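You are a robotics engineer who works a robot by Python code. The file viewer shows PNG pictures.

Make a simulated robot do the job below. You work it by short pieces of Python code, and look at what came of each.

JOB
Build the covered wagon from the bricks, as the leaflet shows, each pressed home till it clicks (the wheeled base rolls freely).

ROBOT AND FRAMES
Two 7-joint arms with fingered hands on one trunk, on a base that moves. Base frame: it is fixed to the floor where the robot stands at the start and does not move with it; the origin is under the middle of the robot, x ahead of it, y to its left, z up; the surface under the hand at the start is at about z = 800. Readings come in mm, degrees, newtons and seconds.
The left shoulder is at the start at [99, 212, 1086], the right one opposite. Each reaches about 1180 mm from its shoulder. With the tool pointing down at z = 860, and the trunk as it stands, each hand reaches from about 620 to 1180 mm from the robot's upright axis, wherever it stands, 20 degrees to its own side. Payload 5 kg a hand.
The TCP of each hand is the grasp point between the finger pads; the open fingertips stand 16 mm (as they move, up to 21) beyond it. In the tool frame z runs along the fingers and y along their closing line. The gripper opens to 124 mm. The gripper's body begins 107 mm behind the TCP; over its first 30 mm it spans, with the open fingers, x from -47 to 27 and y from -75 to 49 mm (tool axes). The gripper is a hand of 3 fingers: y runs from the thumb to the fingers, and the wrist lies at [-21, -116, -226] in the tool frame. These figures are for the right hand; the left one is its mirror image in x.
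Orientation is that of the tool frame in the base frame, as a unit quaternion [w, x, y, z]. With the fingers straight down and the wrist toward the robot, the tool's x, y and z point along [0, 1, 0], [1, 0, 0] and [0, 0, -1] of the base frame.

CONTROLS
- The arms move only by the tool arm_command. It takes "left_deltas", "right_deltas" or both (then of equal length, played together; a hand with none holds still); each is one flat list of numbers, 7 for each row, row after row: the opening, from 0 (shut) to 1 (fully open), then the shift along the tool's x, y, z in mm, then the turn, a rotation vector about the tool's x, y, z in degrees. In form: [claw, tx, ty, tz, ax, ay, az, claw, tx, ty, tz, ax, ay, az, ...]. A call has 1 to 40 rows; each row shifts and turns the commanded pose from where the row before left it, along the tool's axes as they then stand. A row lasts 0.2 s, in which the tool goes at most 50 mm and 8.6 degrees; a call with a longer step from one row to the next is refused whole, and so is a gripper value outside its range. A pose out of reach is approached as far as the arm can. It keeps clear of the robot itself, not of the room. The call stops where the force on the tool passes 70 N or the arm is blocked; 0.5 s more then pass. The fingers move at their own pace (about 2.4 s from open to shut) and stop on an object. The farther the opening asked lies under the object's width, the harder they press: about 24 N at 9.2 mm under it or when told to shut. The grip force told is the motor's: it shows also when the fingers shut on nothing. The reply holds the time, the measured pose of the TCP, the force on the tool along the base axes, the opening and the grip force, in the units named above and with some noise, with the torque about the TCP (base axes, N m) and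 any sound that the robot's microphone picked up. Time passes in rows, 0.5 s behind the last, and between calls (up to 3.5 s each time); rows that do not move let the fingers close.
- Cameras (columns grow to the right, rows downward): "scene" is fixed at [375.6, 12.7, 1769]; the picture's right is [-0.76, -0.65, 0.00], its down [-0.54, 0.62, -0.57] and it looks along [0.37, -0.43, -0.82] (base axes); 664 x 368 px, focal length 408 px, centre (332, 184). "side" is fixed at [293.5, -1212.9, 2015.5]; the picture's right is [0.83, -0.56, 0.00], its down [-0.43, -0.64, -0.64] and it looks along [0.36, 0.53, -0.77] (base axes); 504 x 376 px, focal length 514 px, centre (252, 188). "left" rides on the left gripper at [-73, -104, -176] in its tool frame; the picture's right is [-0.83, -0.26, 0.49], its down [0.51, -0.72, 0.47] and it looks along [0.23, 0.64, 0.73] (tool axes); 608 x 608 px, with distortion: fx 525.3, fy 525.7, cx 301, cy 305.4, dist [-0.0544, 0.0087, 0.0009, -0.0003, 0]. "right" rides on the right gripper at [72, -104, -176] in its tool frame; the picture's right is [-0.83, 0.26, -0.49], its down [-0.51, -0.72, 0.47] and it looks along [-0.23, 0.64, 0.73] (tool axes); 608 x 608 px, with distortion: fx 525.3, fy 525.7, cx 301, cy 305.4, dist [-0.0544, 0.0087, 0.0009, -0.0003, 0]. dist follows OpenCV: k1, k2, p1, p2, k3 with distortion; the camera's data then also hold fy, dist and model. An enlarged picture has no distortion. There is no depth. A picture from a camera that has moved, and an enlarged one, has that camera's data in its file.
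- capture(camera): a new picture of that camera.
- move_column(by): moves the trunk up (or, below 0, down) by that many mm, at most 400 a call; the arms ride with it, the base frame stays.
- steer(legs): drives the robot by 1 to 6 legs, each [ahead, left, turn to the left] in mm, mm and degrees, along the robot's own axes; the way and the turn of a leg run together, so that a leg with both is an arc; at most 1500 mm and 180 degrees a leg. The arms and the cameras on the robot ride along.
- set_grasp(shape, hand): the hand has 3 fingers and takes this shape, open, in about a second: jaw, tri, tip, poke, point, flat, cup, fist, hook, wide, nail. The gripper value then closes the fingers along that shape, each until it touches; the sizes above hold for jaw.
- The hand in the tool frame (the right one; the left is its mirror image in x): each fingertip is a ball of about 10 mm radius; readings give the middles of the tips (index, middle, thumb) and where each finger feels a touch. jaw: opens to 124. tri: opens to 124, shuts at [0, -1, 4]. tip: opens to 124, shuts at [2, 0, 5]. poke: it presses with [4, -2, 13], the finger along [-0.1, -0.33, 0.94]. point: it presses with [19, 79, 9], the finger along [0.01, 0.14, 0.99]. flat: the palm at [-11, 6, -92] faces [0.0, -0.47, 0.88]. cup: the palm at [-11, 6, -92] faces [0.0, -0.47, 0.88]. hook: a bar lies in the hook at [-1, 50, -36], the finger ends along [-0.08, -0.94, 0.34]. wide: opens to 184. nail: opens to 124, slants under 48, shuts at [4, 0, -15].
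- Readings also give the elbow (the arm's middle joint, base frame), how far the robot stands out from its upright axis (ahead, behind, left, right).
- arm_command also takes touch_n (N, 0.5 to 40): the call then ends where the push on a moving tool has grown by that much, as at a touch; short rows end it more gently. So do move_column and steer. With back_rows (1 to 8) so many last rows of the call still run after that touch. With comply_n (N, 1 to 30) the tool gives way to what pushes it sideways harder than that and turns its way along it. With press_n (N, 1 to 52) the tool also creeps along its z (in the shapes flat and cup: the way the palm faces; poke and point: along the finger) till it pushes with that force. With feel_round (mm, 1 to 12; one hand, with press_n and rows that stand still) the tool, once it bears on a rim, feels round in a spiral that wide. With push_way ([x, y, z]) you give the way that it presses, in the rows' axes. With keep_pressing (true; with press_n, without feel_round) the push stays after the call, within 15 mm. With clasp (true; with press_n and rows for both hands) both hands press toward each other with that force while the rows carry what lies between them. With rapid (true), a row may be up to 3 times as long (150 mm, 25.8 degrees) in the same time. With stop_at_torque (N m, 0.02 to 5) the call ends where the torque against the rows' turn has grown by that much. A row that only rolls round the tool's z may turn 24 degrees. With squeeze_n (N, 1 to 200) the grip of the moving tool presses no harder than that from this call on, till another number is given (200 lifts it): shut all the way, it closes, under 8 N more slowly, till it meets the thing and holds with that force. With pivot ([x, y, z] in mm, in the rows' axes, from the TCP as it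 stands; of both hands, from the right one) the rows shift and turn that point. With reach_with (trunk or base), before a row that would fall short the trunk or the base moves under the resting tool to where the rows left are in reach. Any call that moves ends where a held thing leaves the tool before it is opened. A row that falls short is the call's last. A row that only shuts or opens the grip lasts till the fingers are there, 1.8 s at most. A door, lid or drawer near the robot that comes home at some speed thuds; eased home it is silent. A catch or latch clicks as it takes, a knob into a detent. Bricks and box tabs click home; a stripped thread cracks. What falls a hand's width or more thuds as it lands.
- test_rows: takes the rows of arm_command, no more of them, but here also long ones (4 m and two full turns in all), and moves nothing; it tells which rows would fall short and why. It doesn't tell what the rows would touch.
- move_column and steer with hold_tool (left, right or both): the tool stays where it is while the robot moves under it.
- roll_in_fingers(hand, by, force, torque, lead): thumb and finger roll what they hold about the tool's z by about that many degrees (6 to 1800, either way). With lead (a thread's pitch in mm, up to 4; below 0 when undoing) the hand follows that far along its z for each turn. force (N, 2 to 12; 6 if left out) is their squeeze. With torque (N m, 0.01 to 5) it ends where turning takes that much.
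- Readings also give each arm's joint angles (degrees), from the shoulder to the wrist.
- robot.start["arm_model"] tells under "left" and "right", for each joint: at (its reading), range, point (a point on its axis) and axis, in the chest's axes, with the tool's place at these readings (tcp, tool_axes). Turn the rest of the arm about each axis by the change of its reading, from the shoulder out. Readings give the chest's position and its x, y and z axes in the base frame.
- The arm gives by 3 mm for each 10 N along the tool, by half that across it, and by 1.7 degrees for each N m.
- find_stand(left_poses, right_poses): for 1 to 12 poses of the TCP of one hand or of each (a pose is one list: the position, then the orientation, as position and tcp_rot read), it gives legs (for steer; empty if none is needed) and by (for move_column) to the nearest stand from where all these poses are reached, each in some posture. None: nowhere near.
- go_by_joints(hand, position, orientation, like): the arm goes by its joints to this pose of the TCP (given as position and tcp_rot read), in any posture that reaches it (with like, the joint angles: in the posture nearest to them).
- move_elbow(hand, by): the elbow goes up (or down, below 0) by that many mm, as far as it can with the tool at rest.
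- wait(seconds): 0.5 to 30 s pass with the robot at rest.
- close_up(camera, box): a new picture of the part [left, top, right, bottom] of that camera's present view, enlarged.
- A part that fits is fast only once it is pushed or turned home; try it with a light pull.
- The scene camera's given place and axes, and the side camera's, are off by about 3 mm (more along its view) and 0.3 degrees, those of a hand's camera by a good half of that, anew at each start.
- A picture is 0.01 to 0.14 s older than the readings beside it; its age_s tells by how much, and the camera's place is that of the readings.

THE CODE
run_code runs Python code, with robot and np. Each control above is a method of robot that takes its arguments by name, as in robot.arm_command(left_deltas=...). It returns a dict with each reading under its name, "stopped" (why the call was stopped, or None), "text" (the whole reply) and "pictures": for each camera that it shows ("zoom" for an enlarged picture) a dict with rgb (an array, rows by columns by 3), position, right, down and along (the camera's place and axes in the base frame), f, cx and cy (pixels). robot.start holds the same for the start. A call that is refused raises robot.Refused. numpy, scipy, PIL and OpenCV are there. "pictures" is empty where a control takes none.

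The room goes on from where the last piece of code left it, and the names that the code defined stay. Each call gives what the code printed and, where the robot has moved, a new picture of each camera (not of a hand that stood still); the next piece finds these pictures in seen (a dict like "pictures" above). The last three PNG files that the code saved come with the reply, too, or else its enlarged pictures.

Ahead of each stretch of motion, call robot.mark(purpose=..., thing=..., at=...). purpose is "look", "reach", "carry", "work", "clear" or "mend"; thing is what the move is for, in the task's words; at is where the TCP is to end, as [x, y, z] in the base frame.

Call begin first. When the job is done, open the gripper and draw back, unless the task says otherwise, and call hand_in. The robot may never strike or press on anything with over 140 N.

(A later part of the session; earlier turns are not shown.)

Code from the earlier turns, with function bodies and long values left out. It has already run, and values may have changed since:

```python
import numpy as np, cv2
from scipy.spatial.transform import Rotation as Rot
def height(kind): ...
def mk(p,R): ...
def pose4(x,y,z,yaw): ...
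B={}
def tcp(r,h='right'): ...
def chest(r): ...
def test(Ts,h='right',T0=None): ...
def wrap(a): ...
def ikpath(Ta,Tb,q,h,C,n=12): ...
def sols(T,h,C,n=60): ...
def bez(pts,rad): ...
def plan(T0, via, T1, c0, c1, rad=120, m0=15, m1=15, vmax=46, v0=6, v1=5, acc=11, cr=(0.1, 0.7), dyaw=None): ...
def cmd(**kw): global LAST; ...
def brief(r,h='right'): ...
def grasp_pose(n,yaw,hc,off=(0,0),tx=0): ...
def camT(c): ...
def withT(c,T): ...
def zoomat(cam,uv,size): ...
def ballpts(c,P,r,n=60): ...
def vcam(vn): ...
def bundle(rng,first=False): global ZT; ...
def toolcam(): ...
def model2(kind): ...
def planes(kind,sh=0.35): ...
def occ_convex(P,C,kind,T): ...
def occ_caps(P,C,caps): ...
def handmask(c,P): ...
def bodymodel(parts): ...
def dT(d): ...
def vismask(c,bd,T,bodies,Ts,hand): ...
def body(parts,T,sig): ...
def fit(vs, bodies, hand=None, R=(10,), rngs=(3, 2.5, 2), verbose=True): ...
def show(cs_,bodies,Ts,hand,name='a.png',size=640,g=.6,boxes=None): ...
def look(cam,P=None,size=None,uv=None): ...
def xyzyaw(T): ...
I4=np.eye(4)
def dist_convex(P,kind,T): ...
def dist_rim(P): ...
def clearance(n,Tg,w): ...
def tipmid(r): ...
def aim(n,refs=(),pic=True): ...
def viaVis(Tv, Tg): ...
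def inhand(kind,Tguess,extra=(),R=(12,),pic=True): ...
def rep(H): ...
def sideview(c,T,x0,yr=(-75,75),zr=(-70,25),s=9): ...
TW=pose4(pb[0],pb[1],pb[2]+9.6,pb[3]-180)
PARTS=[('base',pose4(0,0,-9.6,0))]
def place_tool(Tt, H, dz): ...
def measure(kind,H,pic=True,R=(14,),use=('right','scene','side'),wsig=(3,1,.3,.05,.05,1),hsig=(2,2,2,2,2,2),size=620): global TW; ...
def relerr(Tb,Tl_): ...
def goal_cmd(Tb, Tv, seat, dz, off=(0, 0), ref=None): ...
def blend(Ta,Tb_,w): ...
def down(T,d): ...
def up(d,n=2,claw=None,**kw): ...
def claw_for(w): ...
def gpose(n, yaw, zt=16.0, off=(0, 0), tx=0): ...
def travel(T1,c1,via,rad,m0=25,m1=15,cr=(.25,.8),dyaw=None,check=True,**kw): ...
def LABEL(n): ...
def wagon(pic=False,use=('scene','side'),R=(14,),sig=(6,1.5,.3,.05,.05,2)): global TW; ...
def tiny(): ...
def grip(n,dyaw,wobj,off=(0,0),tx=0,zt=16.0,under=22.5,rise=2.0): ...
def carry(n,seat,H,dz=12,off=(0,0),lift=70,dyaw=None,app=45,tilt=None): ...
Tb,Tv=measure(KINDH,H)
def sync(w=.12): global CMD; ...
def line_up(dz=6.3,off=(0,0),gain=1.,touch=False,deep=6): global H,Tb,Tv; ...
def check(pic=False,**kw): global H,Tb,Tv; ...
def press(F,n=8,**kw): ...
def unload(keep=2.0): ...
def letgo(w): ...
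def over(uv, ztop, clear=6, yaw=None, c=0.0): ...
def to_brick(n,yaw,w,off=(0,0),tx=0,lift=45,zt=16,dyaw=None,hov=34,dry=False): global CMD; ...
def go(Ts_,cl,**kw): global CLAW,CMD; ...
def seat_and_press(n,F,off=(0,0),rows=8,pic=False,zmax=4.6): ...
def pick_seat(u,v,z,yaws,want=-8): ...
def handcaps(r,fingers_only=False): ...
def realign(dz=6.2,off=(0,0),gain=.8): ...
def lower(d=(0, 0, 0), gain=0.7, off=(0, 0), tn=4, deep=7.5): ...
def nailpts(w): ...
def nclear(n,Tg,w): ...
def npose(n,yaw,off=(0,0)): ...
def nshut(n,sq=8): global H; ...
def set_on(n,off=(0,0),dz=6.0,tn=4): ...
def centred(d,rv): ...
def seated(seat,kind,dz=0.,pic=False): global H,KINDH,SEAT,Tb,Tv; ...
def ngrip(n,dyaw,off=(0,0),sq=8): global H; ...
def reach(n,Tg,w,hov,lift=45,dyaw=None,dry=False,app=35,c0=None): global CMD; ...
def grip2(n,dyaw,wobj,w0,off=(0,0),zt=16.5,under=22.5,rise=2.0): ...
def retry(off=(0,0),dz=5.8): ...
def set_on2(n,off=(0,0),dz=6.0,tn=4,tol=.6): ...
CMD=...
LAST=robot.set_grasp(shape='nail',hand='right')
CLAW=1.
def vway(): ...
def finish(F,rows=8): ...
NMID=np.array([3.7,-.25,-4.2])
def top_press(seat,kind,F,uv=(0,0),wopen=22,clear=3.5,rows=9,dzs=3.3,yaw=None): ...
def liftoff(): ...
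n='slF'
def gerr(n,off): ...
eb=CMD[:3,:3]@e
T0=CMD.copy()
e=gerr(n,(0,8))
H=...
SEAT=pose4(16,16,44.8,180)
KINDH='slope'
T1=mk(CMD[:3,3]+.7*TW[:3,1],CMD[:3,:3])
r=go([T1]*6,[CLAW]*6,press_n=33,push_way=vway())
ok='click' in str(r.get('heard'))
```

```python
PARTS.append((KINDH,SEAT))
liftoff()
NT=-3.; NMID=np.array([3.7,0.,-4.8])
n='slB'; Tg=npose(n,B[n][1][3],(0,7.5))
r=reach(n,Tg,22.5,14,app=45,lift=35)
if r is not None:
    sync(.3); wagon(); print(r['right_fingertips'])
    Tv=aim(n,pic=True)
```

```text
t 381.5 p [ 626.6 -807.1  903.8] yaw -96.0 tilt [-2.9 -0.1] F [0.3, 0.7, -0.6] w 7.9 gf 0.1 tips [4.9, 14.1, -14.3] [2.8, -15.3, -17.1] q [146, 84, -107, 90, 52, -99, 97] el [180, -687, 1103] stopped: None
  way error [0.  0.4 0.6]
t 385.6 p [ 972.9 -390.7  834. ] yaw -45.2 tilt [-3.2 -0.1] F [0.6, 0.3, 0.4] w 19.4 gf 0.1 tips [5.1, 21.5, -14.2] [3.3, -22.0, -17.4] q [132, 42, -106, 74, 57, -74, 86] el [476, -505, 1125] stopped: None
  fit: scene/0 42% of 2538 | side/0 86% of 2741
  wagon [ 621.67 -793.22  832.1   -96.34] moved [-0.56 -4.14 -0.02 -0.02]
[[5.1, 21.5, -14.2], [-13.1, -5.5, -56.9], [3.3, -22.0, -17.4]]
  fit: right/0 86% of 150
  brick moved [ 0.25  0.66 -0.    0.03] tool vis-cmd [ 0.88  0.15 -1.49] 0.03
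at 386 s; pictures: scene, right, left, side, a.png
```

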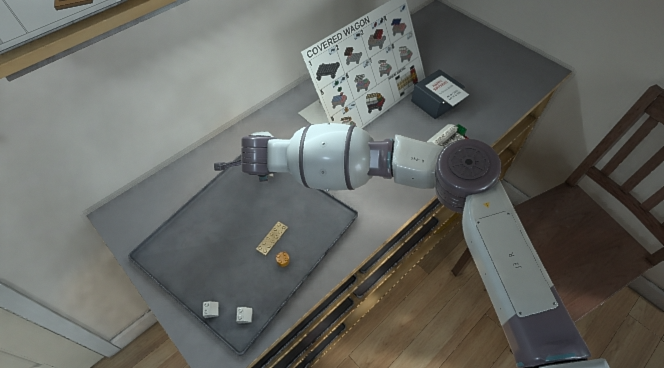

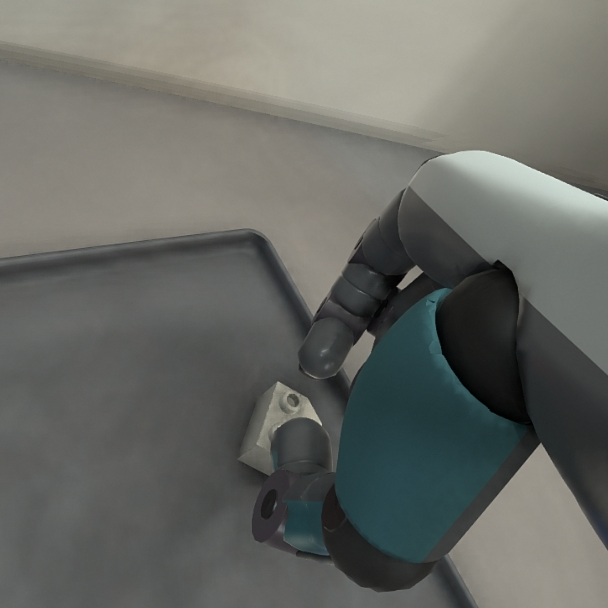

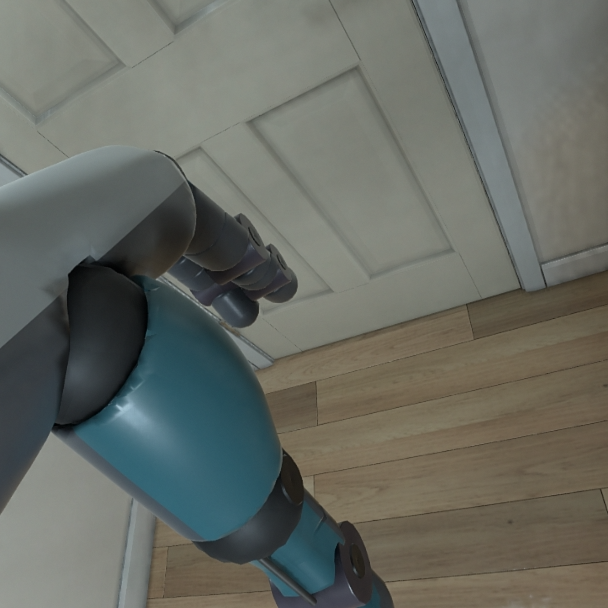

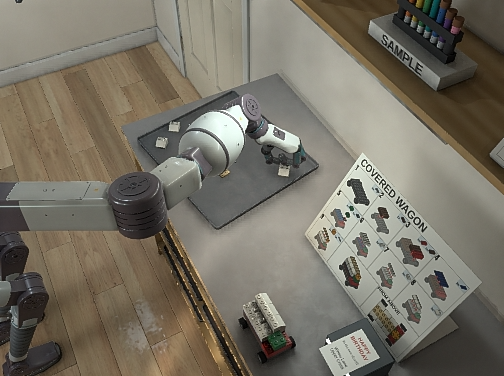

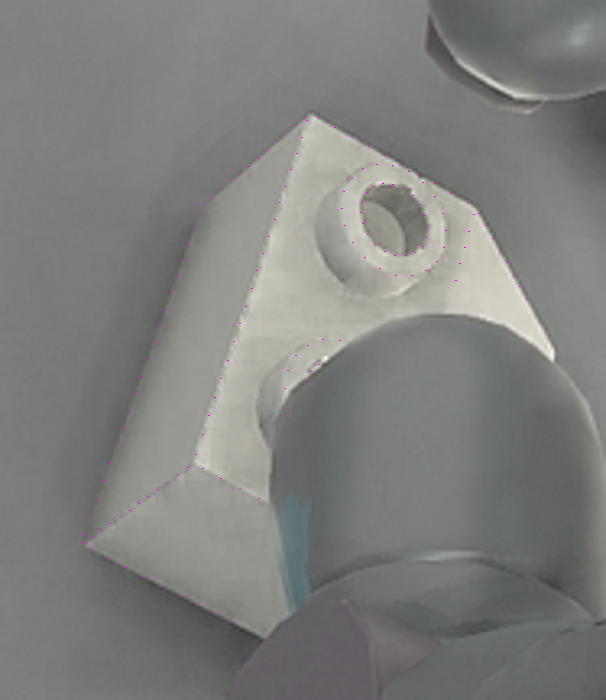

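```python
ok=ngrip(n,0,(0,7.5)); print(ok)
if ok: H,Ts,Tv=inhand('slope',tcp(LAST)@H,pic=True); rep(H)
```

```text
fit: right/0 84% of 153
  brick moved [ 0.11  0.37 -0.   -0.  ] tool vis-cmd [ 1.01  0.42 -1.61] 0.01
t 387.8 p [ 973.5 -390.   819. ] yaw -45.4 tilt [-3.  -0.1] F [-0.1, -0.7, 0.5] w 20.2 gf 0.1 tips [5.1, 21.5, -14.2] [3.3, -22.0, -17.4] q [131, 42, -106, 74, 56, -73, 86] el [477, -506, 1117] stopped: stopped in row 9 (right hand): the force on the tool changed by as much as was asked; the commanded pose now lies on the row's line, as far along as the tool got
    {'stopped in row 9 (right hand)': "the force on the tool changed by as much as was asked; the commanded pose now lies on the row's line, as far along as the tool got"}
  fit: right/0 85% of 151
  brick moved [ 0.42 -0.11 -0.   -0.09] tool vis-cmd [ 0.74 -0.4  -0.49] 0.22
  grip point off by [-0.28 -0.49 -0.9 ]
t 389.5 p [ 973.2 -390.2  819.4] yaw -45.4 tilt [-3.  -0.1] F [-0.3, -0.1, 2.6] w 17.4 gf 7.7 tips [5.3, 19.0, -14.2] [2.2, -20.2, -15.9] q [131, 42, -106, 74, 56, -73, 86] el [477, -506, 1117] stopped: None
    {'right_mean force': [0.13, -0.76, 2.51], 'right_touch': [[2.8, 13.2, -5.6], None, [2.6, -12.6, -7.1]]}
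t 390.6 p [ 973.2 -390.1  831.2] yaw -45.4 tilt [-3.  -0.1] F [0.3, -0.3, -0.2] w 16.9 gf 7.8 tips [5.3, 19.0, -14.2] [2.2, -20.2, -15.9] q [132, 42, -105, 74, 57, -74, 86] el [474, -506, 1120] stopped: None
    {'right_touch': [[3.3, 13.1, -6.1], None, [2.7, -12.8, -7.3]]}
  fit: right/0 82% of 132
  in hand: bottom centre [-3.68 -1.84 14.4 ] up [-0.07  3.54] x-axis heading 90.07
True
  fit: right/0 83% of 132
  in hand: bottom centre [-3.67 -1.88 14.35] up [-0.06  3.59] x-axis heading 90.1
at 391 s; pictures: scene, side, none.png, a.png
```

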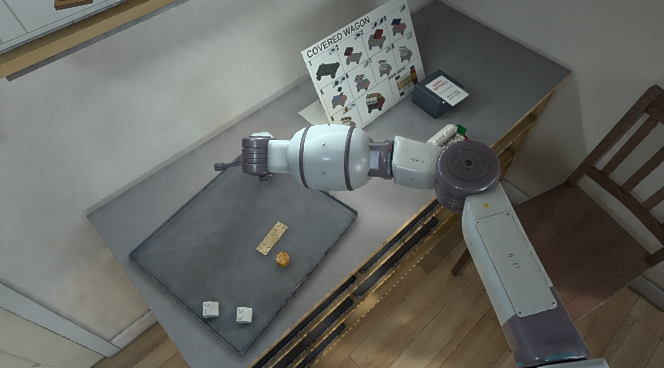

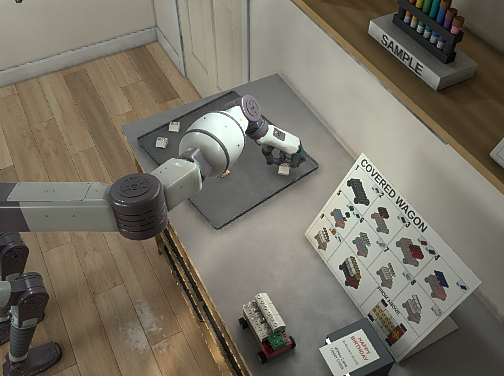

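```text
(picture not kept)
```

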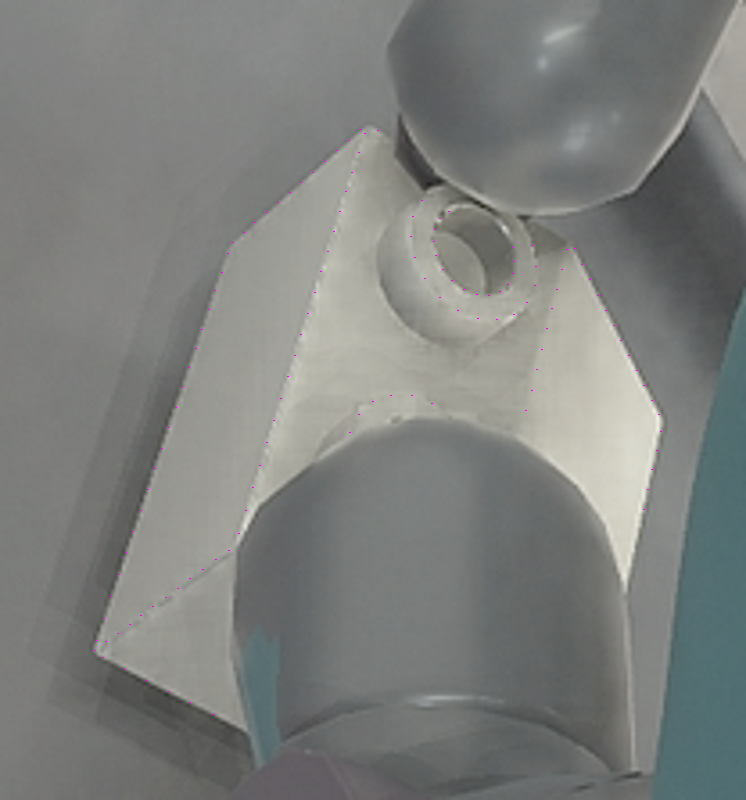

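```python
SEAT=pose4(-48,-16,44.8,0); KINDH='slope'
r=carry(n,SEAT,H,13,(0,-4),tilt=True,lift=60)
ok=False
if r is not None and not r['stopped']:
    d,rv=check(True)
```

```text
way error [ 0.5 -0.7 -0.4]
t 394.8 p [ 611.1 -745.4  903.9] yaw -96.3 tilt [-3.7 -0.1] F [-0.1, -0.2, -0.7] w 16.8 gf 8.5 tips [5.3, 19.0, -14.2] [2.2, -20.2, -15.9] q [141, 86, -103, 100, 52, -105, 104] el [168, -683, 1101] stopped: None
    {'right_touch': [[2.5, 12.6, -6.3], None, [2.8, -12.8, -6.5]]}
  fit: right/0 85% of 129 | right/1 72% of 1922 | scene/0 62% of 101 | scene/1 65% of 1180 | side/0 75% of 64 | side/1 84% of 1956
  wagon [ 621.77 -793.25  831.99  -96.33] tool vis-read [-1.99  1.12 -0.98] vis-cmd [-1.5   0.43 -1.42]
  brick from its seat (u,v,z) [ 0.26 -5.67 11.32] turn about u,v,z [-0.24 -0.59  0.02]
  in hand: bottom centre [-3.67 -1.44 14.77] up [0.02 3.19] x-axis heading 90.06
at 395 s; pictures: scene, right, side, a.png
```

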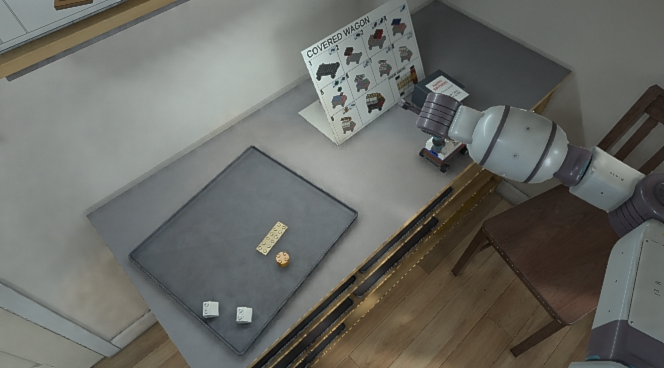

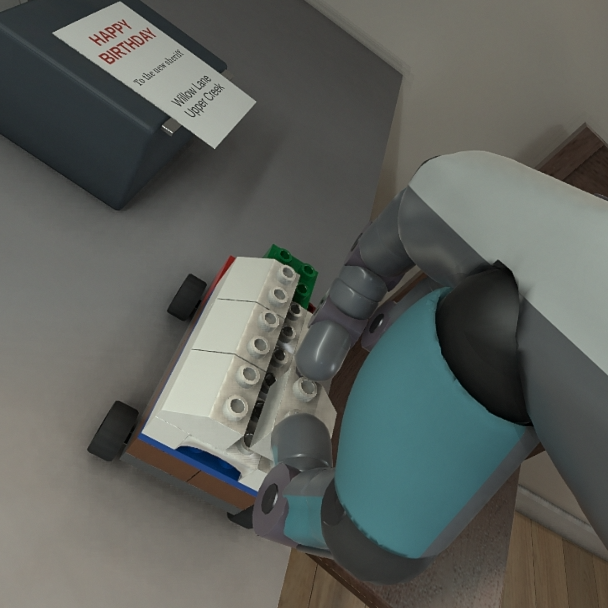

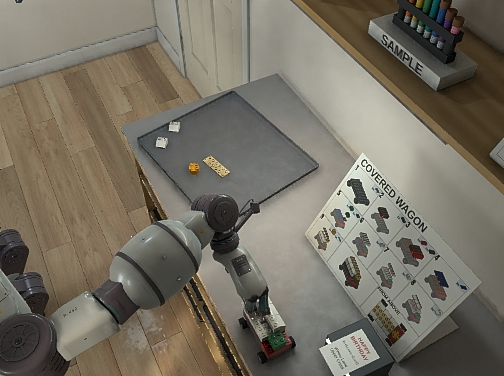

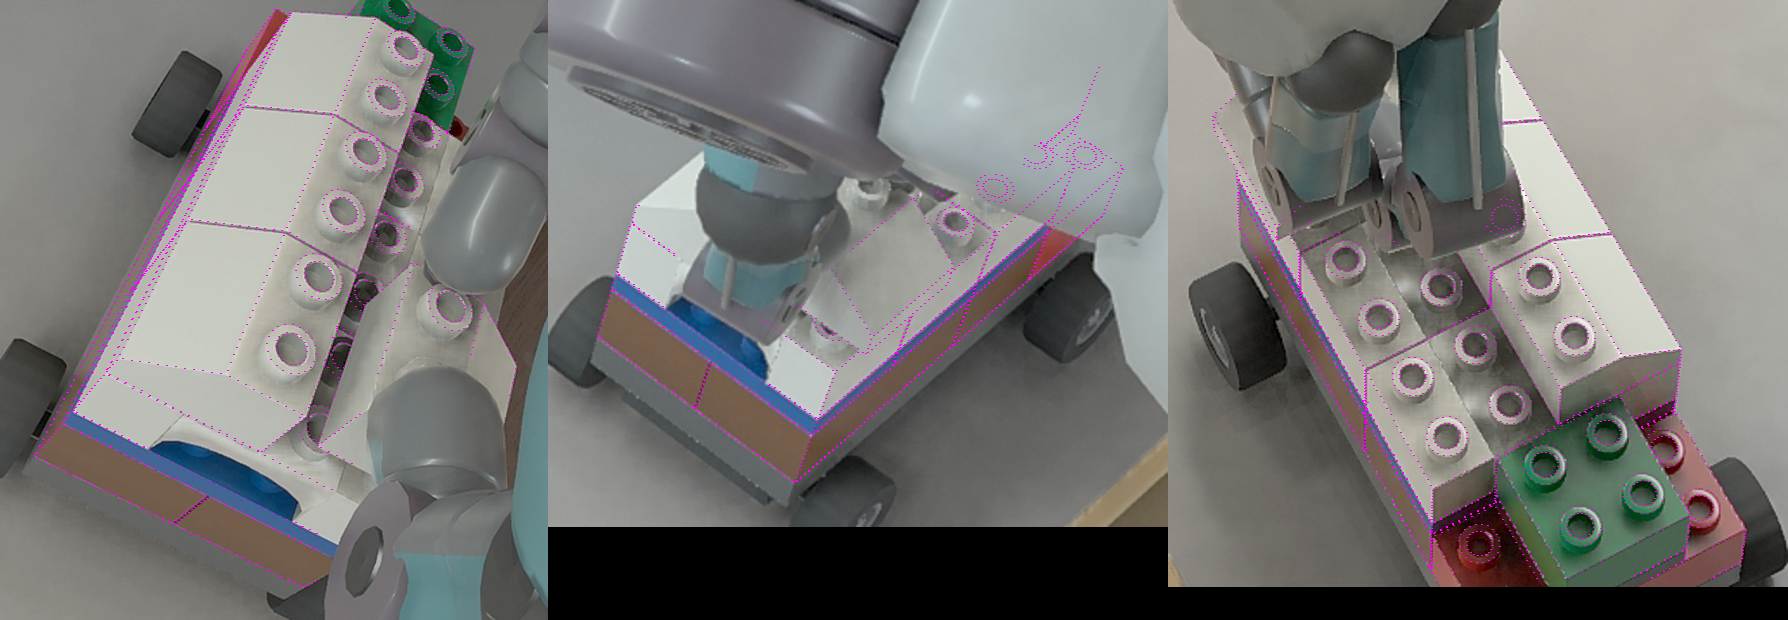

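```python
def finish(F,rows=8,dv=0.):
    sync(0); T0=CMD.copy(); Ts_=[mk(T0[:3,3]+dv*min(1,i/4)*TW[:3,1],T0[:3,:3]) for i in range(rows)]
    r=go(Ts_,[CLAW]*rows,press_n=F,push_way=vway()); brief(r)
    ok='click' in str(r.get('heard')); print('CLICK' if ok else 'no click'); d,rv=check(True); return ok
d,rv=set_on2(n,(0,-.4),tn=3); print(centred(d,rv))
if centred(d,rv): ok=finish(27,8,-.8)
else: check(True)
```

```text
t 395.9 p [ 615.2 -746.2  896.8] yaw -96.2 tilt [-3.3  0.2] F [-0.5, 0.0, -0.6] w 16.8 gf 8.2 tips [5.3, 19.0, -14.2] [2.2, -20.2, -15.9] q [141, 86, -103, 99, 53, -104, 105] el [173, -687, 1104] stopped: None
    {'right_touch': [[2.9, 13.1, -5.7], None, [3.2, -13.5, -6.8]]}
  fit: right/0 72% of 105 | right/1 79% of 1681 | scene/0 47% of 97 | scene/1 63% of 1215 | side/0 68% of 63 | side/1 83% of 1922
  wagon [ 621.82 -793.24  831.94  -96.37] tool vis-read [-0.85  1.17  0.93] vis-cmd [-1.94  0.84 -1.66]
  brick from its seat (u,v,z) [ 2.48 -1.09  3.66] turn about u,v,z [ 0.61 -1.29 -0.35]
  in hand: bottom centre [-4.39  0.53 17.41] up [-0.53  2.06] x-axis heading 90.41
False
  fit: right/0 73% of 105 | right/1 78% of 1683 | scene/0 47% of 97 | scene/1 64% of 1215 | side/0 60% of 64 | side/1 84% of 1949
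  wagon [ 621.82 -793.31  831.88  -96.37] tool vis-read [-0.85  1.12  0.87] vis-cmd [-1.94  0.79 -1.72]
  brick from its seat (u,v,z) [ 2.64 -1.09  3.56] turn about u,v,z [ 0.69 -1.62 -0.32]
  in hand: bottom centre [-4.39  0.68 17.53] up [-0.61  1.73] x-axis heading 90.38
at 396 s; pictures: scene, right, side, none.png, a.png
```

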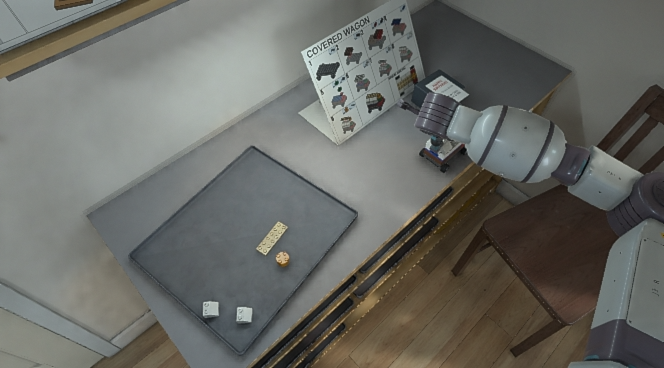

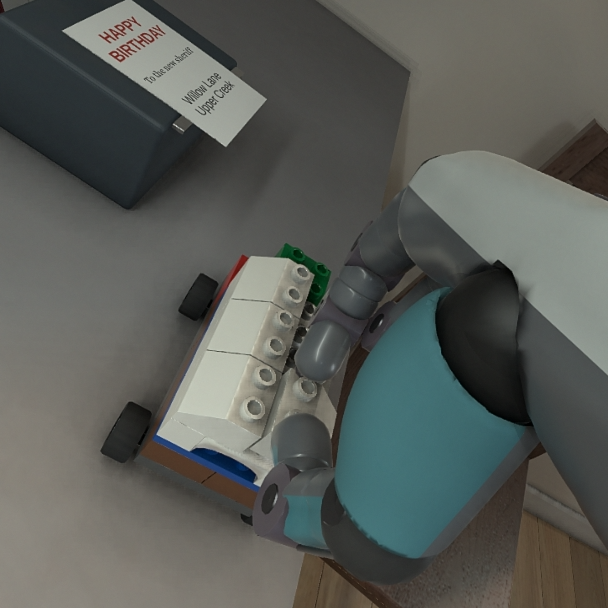

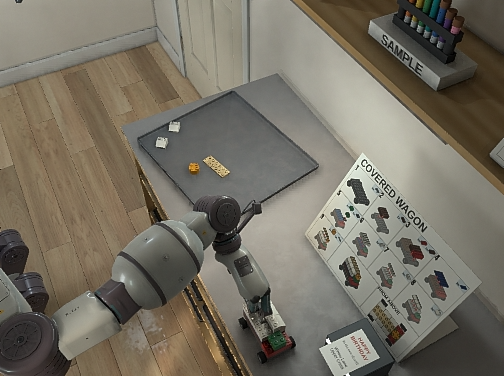

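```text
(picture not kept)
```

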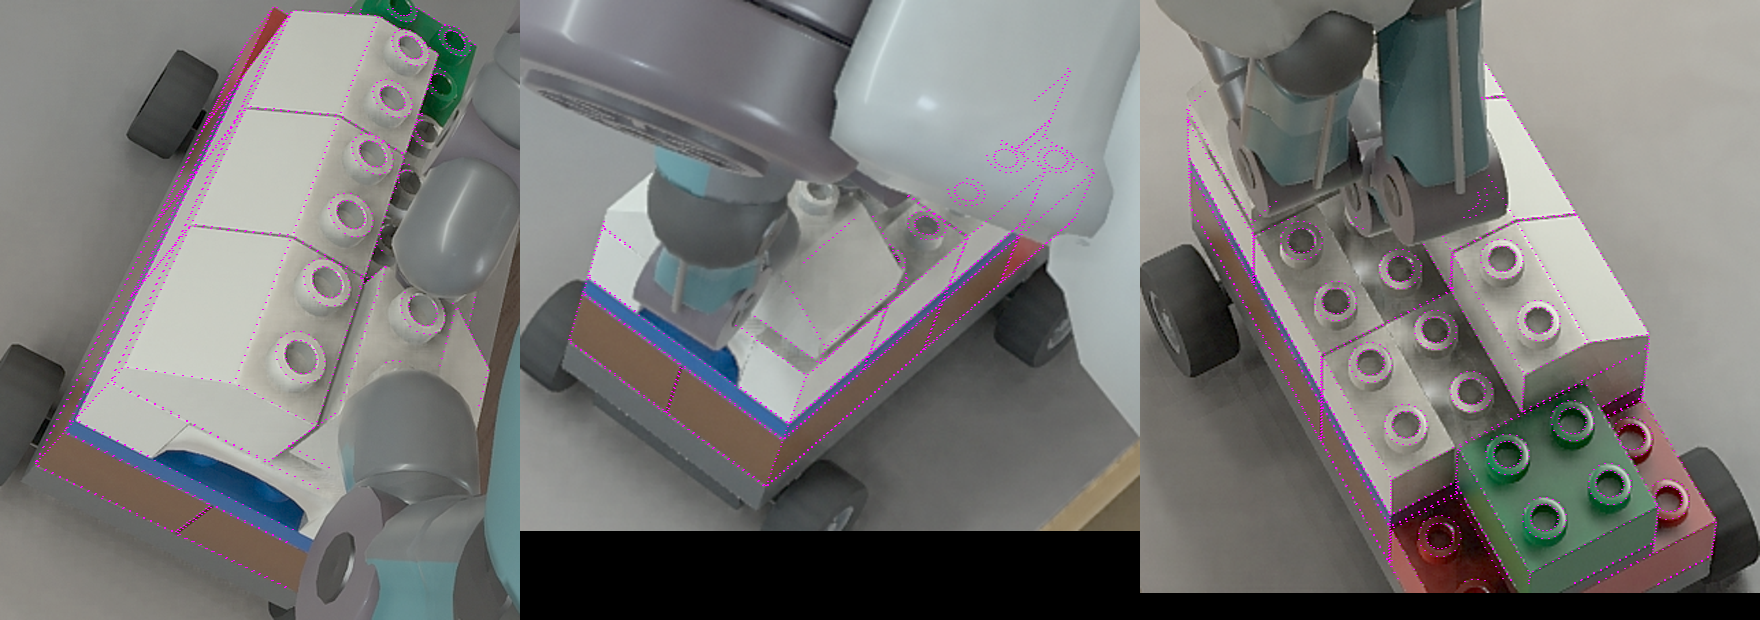

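```python
def Hfrom(p,upx,upy,head,like):
    # rebuild H from a known pose by a small turn of a similar one
    from scipy.optimize import least_squares
    def f(x):
        R=Rot.from_rotvec(x).as_matrix()@like[:3,:3]
        return [np.degrees(R[0,2])-upx,np.degrees(R[1,2])-upy,wrap(np.degrees(np.arctan2(R[1,0],R[0,0]))-head)]
    x=least_squares(f,[0,0,0]).x; return mk(np.array(p,float),Rot.from_rotvec(x).as_matrix()@like[:3,:3])
H0=Hfrom([-3.67,-1.7,14.5],-.05,3.45,90.08,H); rep(H0)
def check2(pic=False,piv=(0,8,21),hs=(.15,.15,.12,1.5,.3,.4)):
    global Tb,Tv,H,TW
    O=mk(np.array(piv,float),np.eye(3)); Oi=np.linalg.inv(O)
    Tb=tcp(LAST)@H0; P=(Tb[:3,3]+TW[:3,3])/2
    vs=[look('right',uv=(250,430),size=356)]+[look(c,P+[0,0,5]) for c in('scene','side')]
    bod=[body([(KINDH,Oi)],Tb@O,(2,2,2,1,1,1)),body(PARTS,TW,(3,1,.3,.05,.05,1))]
    Ts,cs_,x,sd=fit(vs,bod,LAST,R=(14,),verbose=False)
    Tv=camT(cs_[0])@np.linalg.inv(toolcam()); TW=Ts[1]
    bod=[body([(KINDH,Oi)],Tv@H0@O,hs),body(PARTS,TW,(.3,.3,.2,.05,.05,.2))]
    Ts,cs_,x,sd=fit(vs,bod,LAST,R=(8,))
    if pic: show(cs_,bod,Ts,LAST,size=620)
    else: tiny()
    Tv=camT(cs_[0])@np.linalg.inv(toolcam()); TW=Ts[1]; Tb=Ts[0]@Oi; H=np.linalg.inv(Tv)@Tb
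    print('  wagon',xyzyaw(TW).round(2),'tool vis-read',(Tv[:3,3]-tcp(LAST)[:3,3]).round(2))
    d,rv=relerr(Tb,SEAT); rep(H); print('  by the known hold:',end=''); relerr(Tv@H0,SEAT); return d,rv
d,rv=check2(True)
```

```text
  in hand: bottom centre [-3.67 -1.7  14.5 ] up [-0.05  3.45] x-axis heading 90.08
  fit: right/0 82% of 101 | right/1 79% of 1683 | scene/0 85% of 87 | scene/1 62% of 1221 | side/0 73% of 60 | side/1 82% of 1954
  wagon [ 621.82 -793.24  831.95  -96.36] tool vis-read [-0.85  1.23  0.98]
  brick from its seat (u,v,z) [ 0.18 -0.44  6.33] turn about u,v,z [-0.12  0.08 -0.02]
  in hand: bottom centre [-3.73 -1.59 14.66] up [0.19 3.42] x-axis heading 90.08
  by the known hold:  brick from its seat (u,v,z) [ 0.05 -0.38  6.49] turn about u,v,z [ 0.12  0.12 -0.02]
at 396 s; pictures: a.png
```

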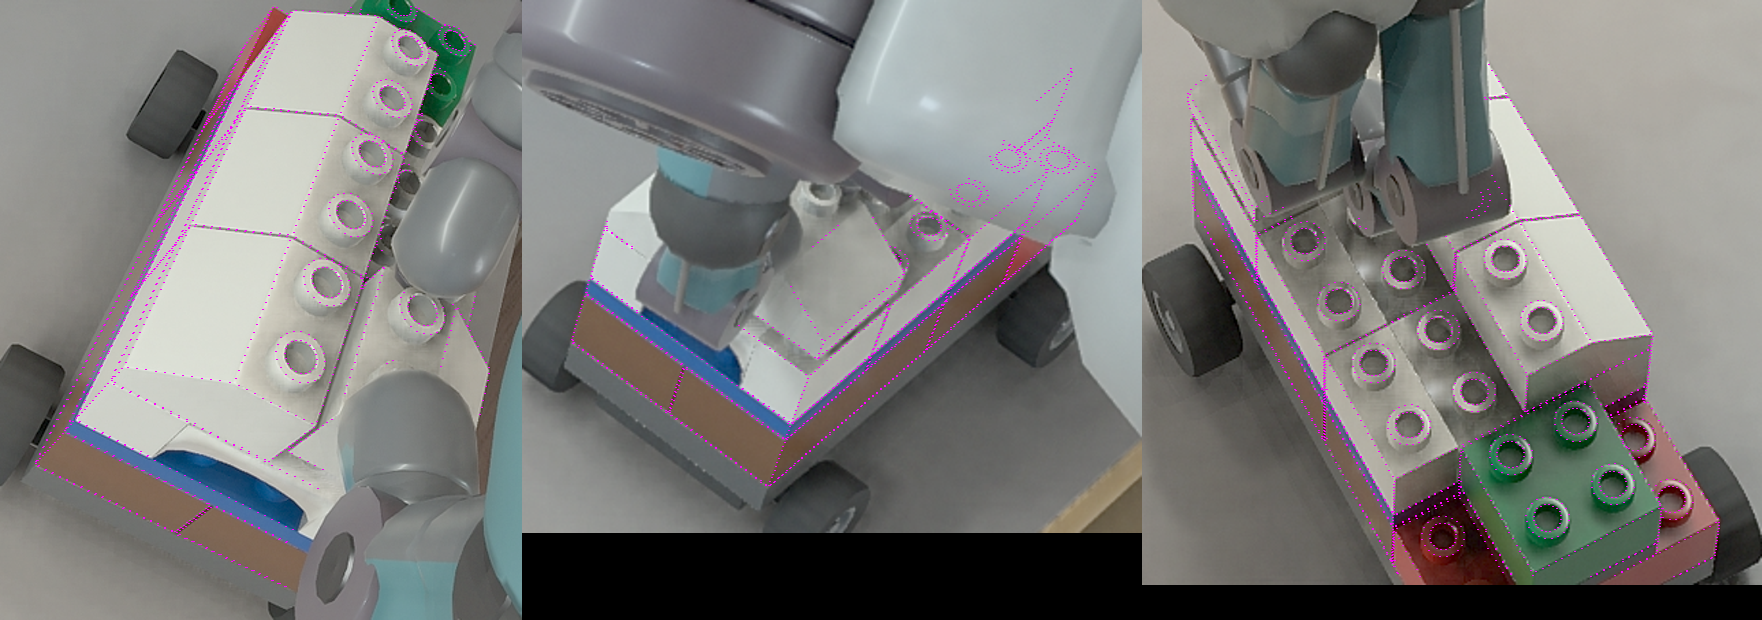

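```python
check1=check
def check(pic=False,**kw): return check2(pic,**kw)
lower(gain=.6,off=(0,0),tn=3); d,rv=check(); print(centred(d,rv))
def finish(F,rows=8,dv=0.):
    sync(0); T0=CMD.copy(); Ts_=[mk(T0[:3,3]+dv*min(1,i/4)*TW[:3,1],T0[:3,:3]) for i in range(rows)]
    r=go(Ts_,[CLAW]*rows,press_n=F,push_way=vway()); brief(r)
    ok='click' in str(r.get('heard')); print('CLICK' if ok else 'no click'); seated(SEAT,KINDH,0,True); return ok
def seated(seat,kind,dz=0.,pic=False,sig=(.4,.4,1.2,2,2,1)):
    global Tb,Tv,H,SEAT,KINDH,TW
    SEAT=seat; KINDH=kind; S=mk([0,0,dz],np.eye(3))@seat; P=(TW@S)[:3,3]
    vs=[look('right',uv=(250,430),size=356)]+[look(c,(P+TW[:3,3])/2+[0,0,5]) for c in('scene','side')]
    Ts,cs_,x,sd=fit(vs,[body(PARTS+[(kind,S)],TW,(3,1,.3,.05,.05,1))],LAST,R=(14,),verbose=False); TW=Ts[0]
    bod=[body([(kind,I4)],TW@S,sig),body(PARTS,TW,(.3,.3,.2,.05,.05,.2))]
    Ts,cs_,x,sd=fit(vs,bod,LAST,R=(8,))
    if pic: show(cs_,bod,Ts,LAST,size=620)
    else: tiny()
    Tv=camT(cs_[0])@np.linalg.inv(toolcam()); TW=Ts[1]; Tb=Ts[0]; H=np.linalg.inv(Tv)@Tb
    print('  wagon',xyzyaw(TW).round(2)); d,rv=relerr(Tb,SEAT); rep(H); return d,rv
ok=False
if centred(d,rv): ok=finish(27,8,-.8)
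else: check(True)
```

```text
t 397.4 p [ 615.2 -746.8  895.4] yaw -96.2 tilt [-3.3  0.2] F [0.4, 0.9, 0.3] w 16.8 gf 7.9 tips [5.3, 19.0, -14.2] [2.2, -20.2, -15.9] q [140, 86, -103, 99, 53, -104, 105] el [171, -688, 1101] stopped: stopped in row 5 (right hand): the force on the tool changed by as much as was asked; the commanded pose now lies on the row's line, as far along as the tool got
    {'right_touch': [[3.2, 13.2, -5.7], None, [2.8, -13.3, -5.9]], 'stopped in row 5 (right hand)': "the force on the tool changed by as much as was asked; the commanded pose now lies on the row's line, as far along as the tool got"}
  fit: right/0 83% of 108 | right/1 78% of 1631 | scene/0 87% of 89 | scene/1 62% of 1225 | side/0 78% of 60 | side/1 83% of 1948
  wagon [ 621.58 -793.61  832.09  -96.34] tool vis-read [-0.75  1.9  -0.23]
  brick from its seat (u,v,z) [-0.34  0.06  3.56] turn about u,v,z [ 0.02  0.07 -0.03]
  in hand: bottom centre [-3.56 -1.61 14.69] up [0.07 3.38] x-axis heading 90.12
  by the known hold:  brick from its seat (u,v,z) [-0.43 -0.05  3.74] turn about u,v,z [0.15 0.14 0.01]
True
t 399.3 p [ 615.3 -743.3  889.1] yaw -96.3 tilt [-3.2  0.6] F [2.5, 0.6, 25.5] w 21.3 gf 7.7 tips [5.3, 19.6, -14.7] [2.8, -19.9, -18.3] q [139, 86, -102, 100, 52, -103, 106] el [169, -685, 1100] stopped: None
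    {'right_mean force': [1.33, -0.23, 24.86], 'right_touch': [[4.7, 13.0, -8.4], None, [1.7, -13.3, -8.6]], 'heard': 'click'}
CLICK
  fit: right/0 87% of 96 | right/1 77% of 1555 | scene/0 48% of 80 | scene/1 55% of 1149 | side/0 41% of 58 | side/1 83% of 1967
  wagon [ 621.94 -791.75  831.91  -96.32]
  brick from its seat (u,v,z) [-0.03 -0.04 -0.07] turn about u,v,z [ 0.14 -0.09 -0.  ]
  in hand: bottom centre [-3.24 -1.   12.56] up [0.39 3.2 ] x-axis heading 90.11
at 399 s; pictures: scene, right, side, none.png, a.png
```

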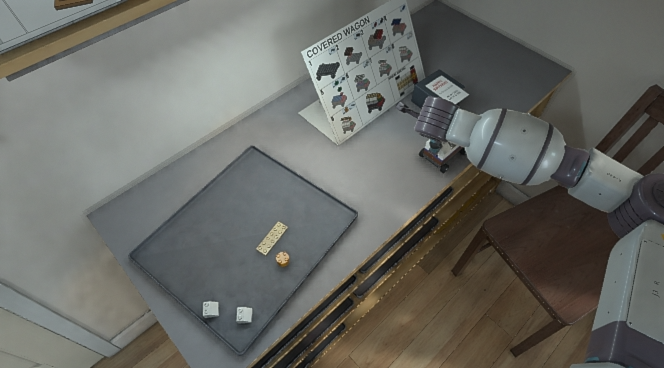

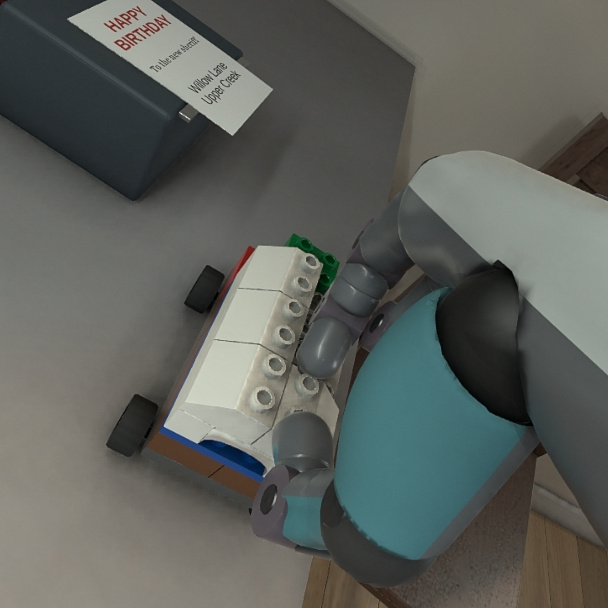

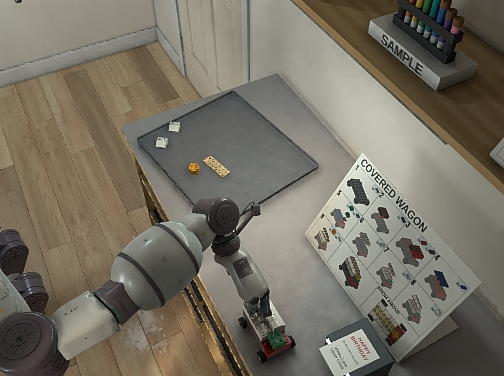

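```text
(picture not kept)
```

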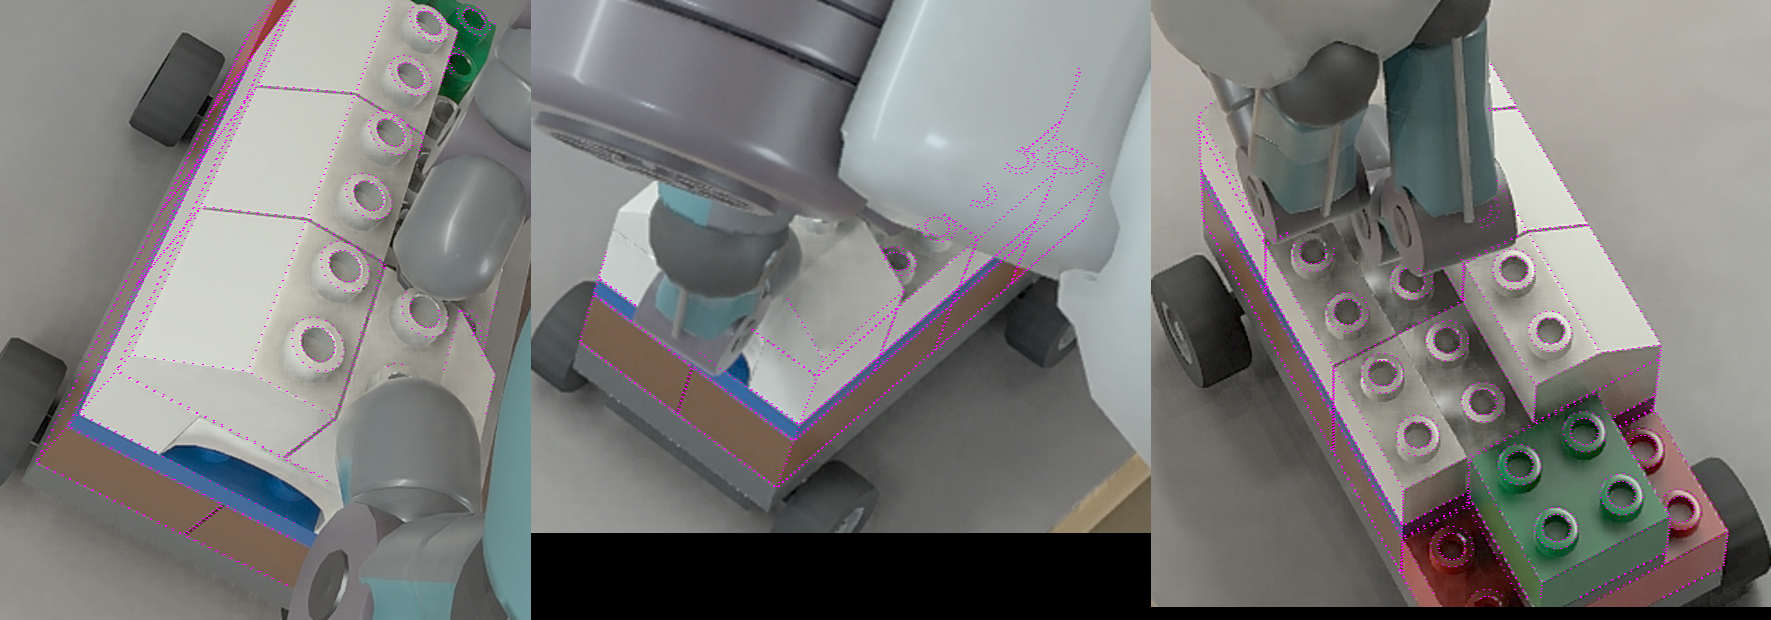

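```python
PARTS.append((KINDH,SEAT))
robot.mark(purpose='clear',thing=LABEL(n),at=[float(v) for v in tcp(LAST)[:3,3].round()+[0,0,3]])
unload(1.5); letgo(25)
NT=-.5; NMID=np.array([3.7,.4,-4.3])
n='slE'; Tg=npose(n,B[n][1][3],(0,8))
r=reach(n,Tg,22,14,app=45,lift=40)
if r is not None:
    sync(.3); wagon(); print(r['right_fingertips'])
    ok=ngrip(n,0,(0,8)); print(ok)
    if ok: H,Ts,Tv=inhand('slope',tcp(LAST)@H,pic=True); rep(H)
```

```text
t 400.3 p [ 614.1 -744.8  891.7] yaw -96.4 tilt [-3.   0.4] F [-0.1, 1.0, -0.9] w 16.8 gf 8.0 tips [4.6, 18.7, -13.6] [3.1, -19.6, -15.9] q [139, 86, -101, 100, 53, -104, 105] el [170, -687, 1101] stopped: None
    {'right_touch': [[4.5, 12.8, -5.5], None, [3.1, -13.2, -6.7]]}
t 401.6 p [ 614.3 -744.5  892. ] yaw -96.4 tilt [-3.   0.4] F [-0.2, 0.6, -0.1] w 25.1 gf 0.1 tips [3.9, 23.3, -13.7] [2.4, -24.0, -16.3] q [139, 86, -101, 100, 53, -104, 105] el [170, -687, 1101] stopped: None
    {'right_mean force': [-0.19, 0.03, -0.2]}
  way error [ 2.1 -0.2  0.8]
t 406.4 p [718.7 -67.1 834.7] yaw -46.6 tilt [-0.3  0. ] F [-1.0, -0.8, -0.8] w 21.9 gf 0.1 tips [5.2, 21.6, -14.7] [3.1, -22.6, -17.7] q [136, 30, -105, 113, 65, -101, 129] el [527, -418, 1155] stopped: None
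  fit: scene/0 59% of 2485 | side/0 85% of 2784
  wagon [ 621.14 -792.25  831.95  -95.6 ] moved [-0.79 -0.49  0.04  0.72]
[[5.2, 21.6, -14.7], [-12.9, -4.1, -56.4], [3.1, -22.6, -17.7]]
  fit: right/0 87% of 140 | right/1 94% of 220
  brick moved [ 0.05 -0.01  0.    0.19] tool vis-cmd [ 0.19 -0.43 -1.14] 0.09
t 409.0 p [716.3 -65.3 820. ] yaw -46.2 tilt [-0.5  0. ] F [0.0, 0.1, 1.7] w 22.5 gf 0.0 tips [5.3, 21.3, -13.8] [3.1, -22.6, -17.7] q [135, 30, -106, 113, 64, -101, 130] el [526, -417, 1146] stopped: stopped in row 10 (right hand): the force on the tool changed by as much as was asked; the commanded pose now lies on the row's line, as far along as the tool got
    {'right_touch': [[7.9, 14.6, -5.7], None, None], 'stopped in row 10 (right hand)': "the force on the tool changed by as much as was asked; the commanded pose now lies on the row's line, as far along as the tool got"}
  fit: right/0 57% of 146 | right/1 94% of 172
  brick moved [0.1  0.14 0.   0.15] tool vis-cmd [ 0.29 -0.78 -0.4 ] 0.11
  grip point off by [-0.33  0.63 -0.27]
t 410.8 p [716.2 -65.4 819.9] yaw -46.2 tilt [-0.5  0. ] F [-0.1, -0.1, 2.5] w 19.0 gf 7.8 tips [5.1, 19.4, -14.5] [2.8, -20.7, -17.3] q [135, 30, -106, 113, 64, -101, 130] el [526, -417, 1146] stopped: None
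    {'right_mean force': [0.06, -0.56, 2.35], 'right_touch': [[2.4, 13.3, -7.6], None, [2.6, -11.5, -6.9]]}
t 411.7 p [716.9 -67.3 828.7] yaw -46.2 tilt [-0.4  0.1] F [0.2, 0.5, -1.0] w 19.0 gf 7.7 tips [5.1, 19.4, -14.5] [2.8, -20.7, -17.3] q [135, 30, -105, 114, 64, -101, 129] el [528, -418, 1148] stopped: None
    {'right_touch': [[2.2, 13.1, -7.6], None, [2.0, -11.8, -7.0]]}
  fit: right/0 75% of 138
  in hand: bottom centre [-4.29 -0.48 14.31] up [0.62 0.68] x-axis heading 90.63
True
  fit: right/0 75% of 138
  in hand: bottom centre [-4.25 -0.58 14.18] up [0.64 0.79] x-axis heading 90.65
at 412 s; pictures: scene, right, side, none.png, a.png
```

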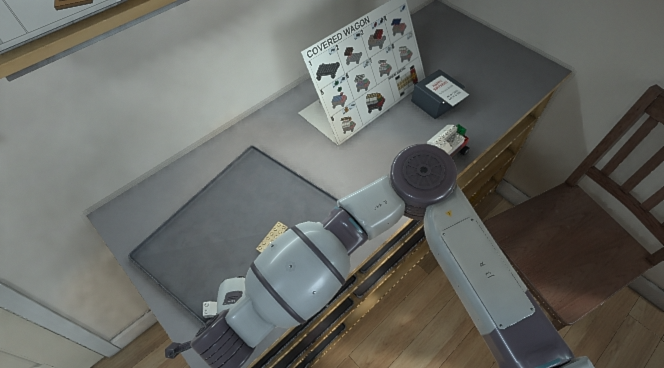

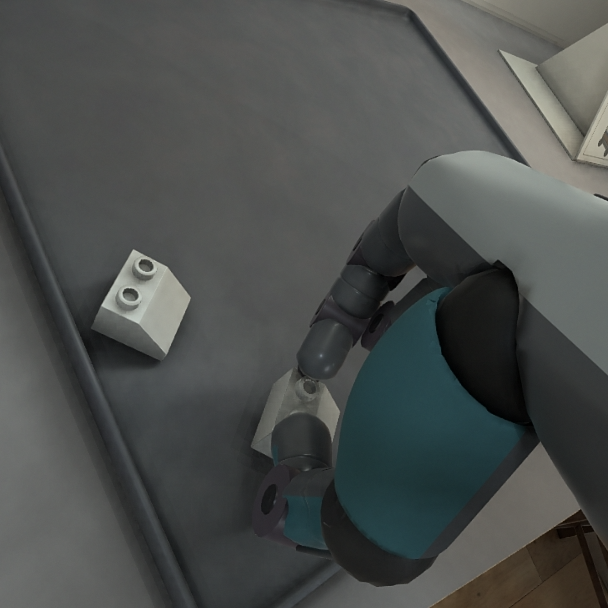

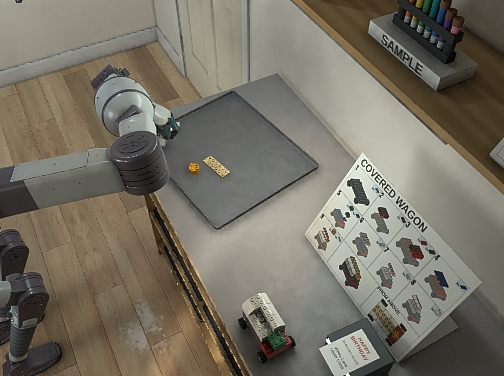

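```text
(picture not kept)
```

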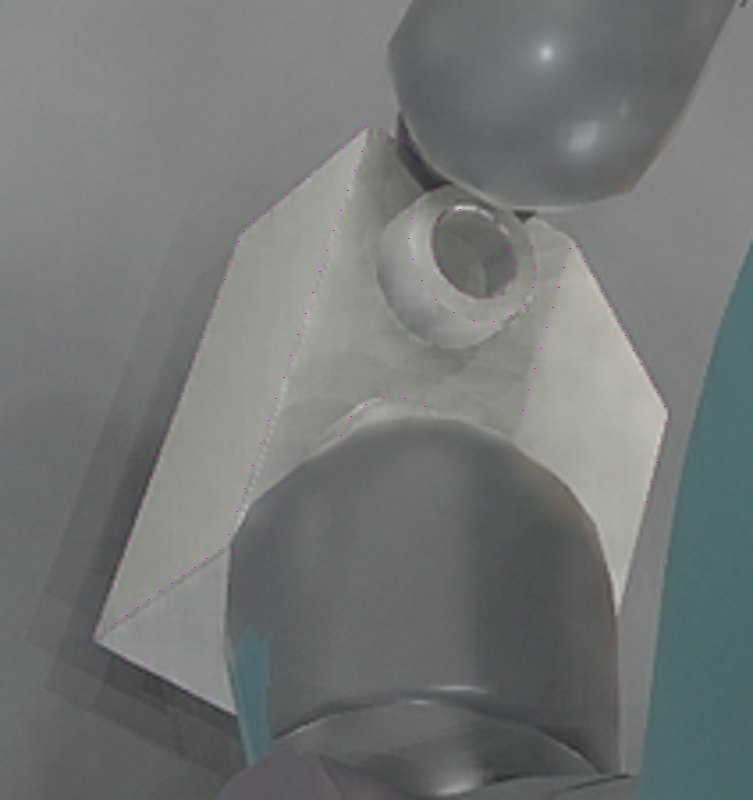

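```python
H0=H.copy(); SEAT=pose4(-16,-16,44.8,0); KINDH='slope'
r=carry(n,SEAT,H,13,(3,-3.5),tilt=True,lift=60)
ok=False
if r is not None and not r['stopped']:
    d,rv=check(True,hs=(.3,.2,.25,2.5,.6,.6))
```

```text
way error [0.5 1.7 0.4]
t 416.7 p [ 607.5 -776.4  904.4] yaw -94.5 tilt [-0.9  0.7] F [0.5, 0.4, 0.1] w 19.0 gf 3.9 tips [4.5, 18.4, -14.9] [2.8, -20.7, -17.3] q [151, 88, -111, 97, 54, -101, 99] el [151, -689, 1098] stopped: None
    {'right_touch': [[3.0, 12.5, -7.0], None, [2.4, -12.2, -6.9]]}
  fit: right/0 84% of 115 | right/1 72% of 2075 | scene/0 65% of 101 | scene/1 77% of 1487 | side/0 47% of 61 | side/1 80% of 1702
  wagon [ 621.2  -792.31  831.99  -95.6 ] tool vis-read [-1.5  -0.4  -0.78]
  brick from its seat (u,v,z) [ 1.78 -5.08 12.83] turn about u,v,z [-1.48 -0.27  0.53]
  in hand: bottom centre [-4.62 -0.6  13.96] up [2.05 0.68] x-axis heading 90.49
  by the known hold:  brick from its seat (u,v,z) [ 1.8  -4.7  12.62] turn about u,v,z [-0.06 -0.15  0.37]
at 417 s; pictures: scene, right, side, a.png
```

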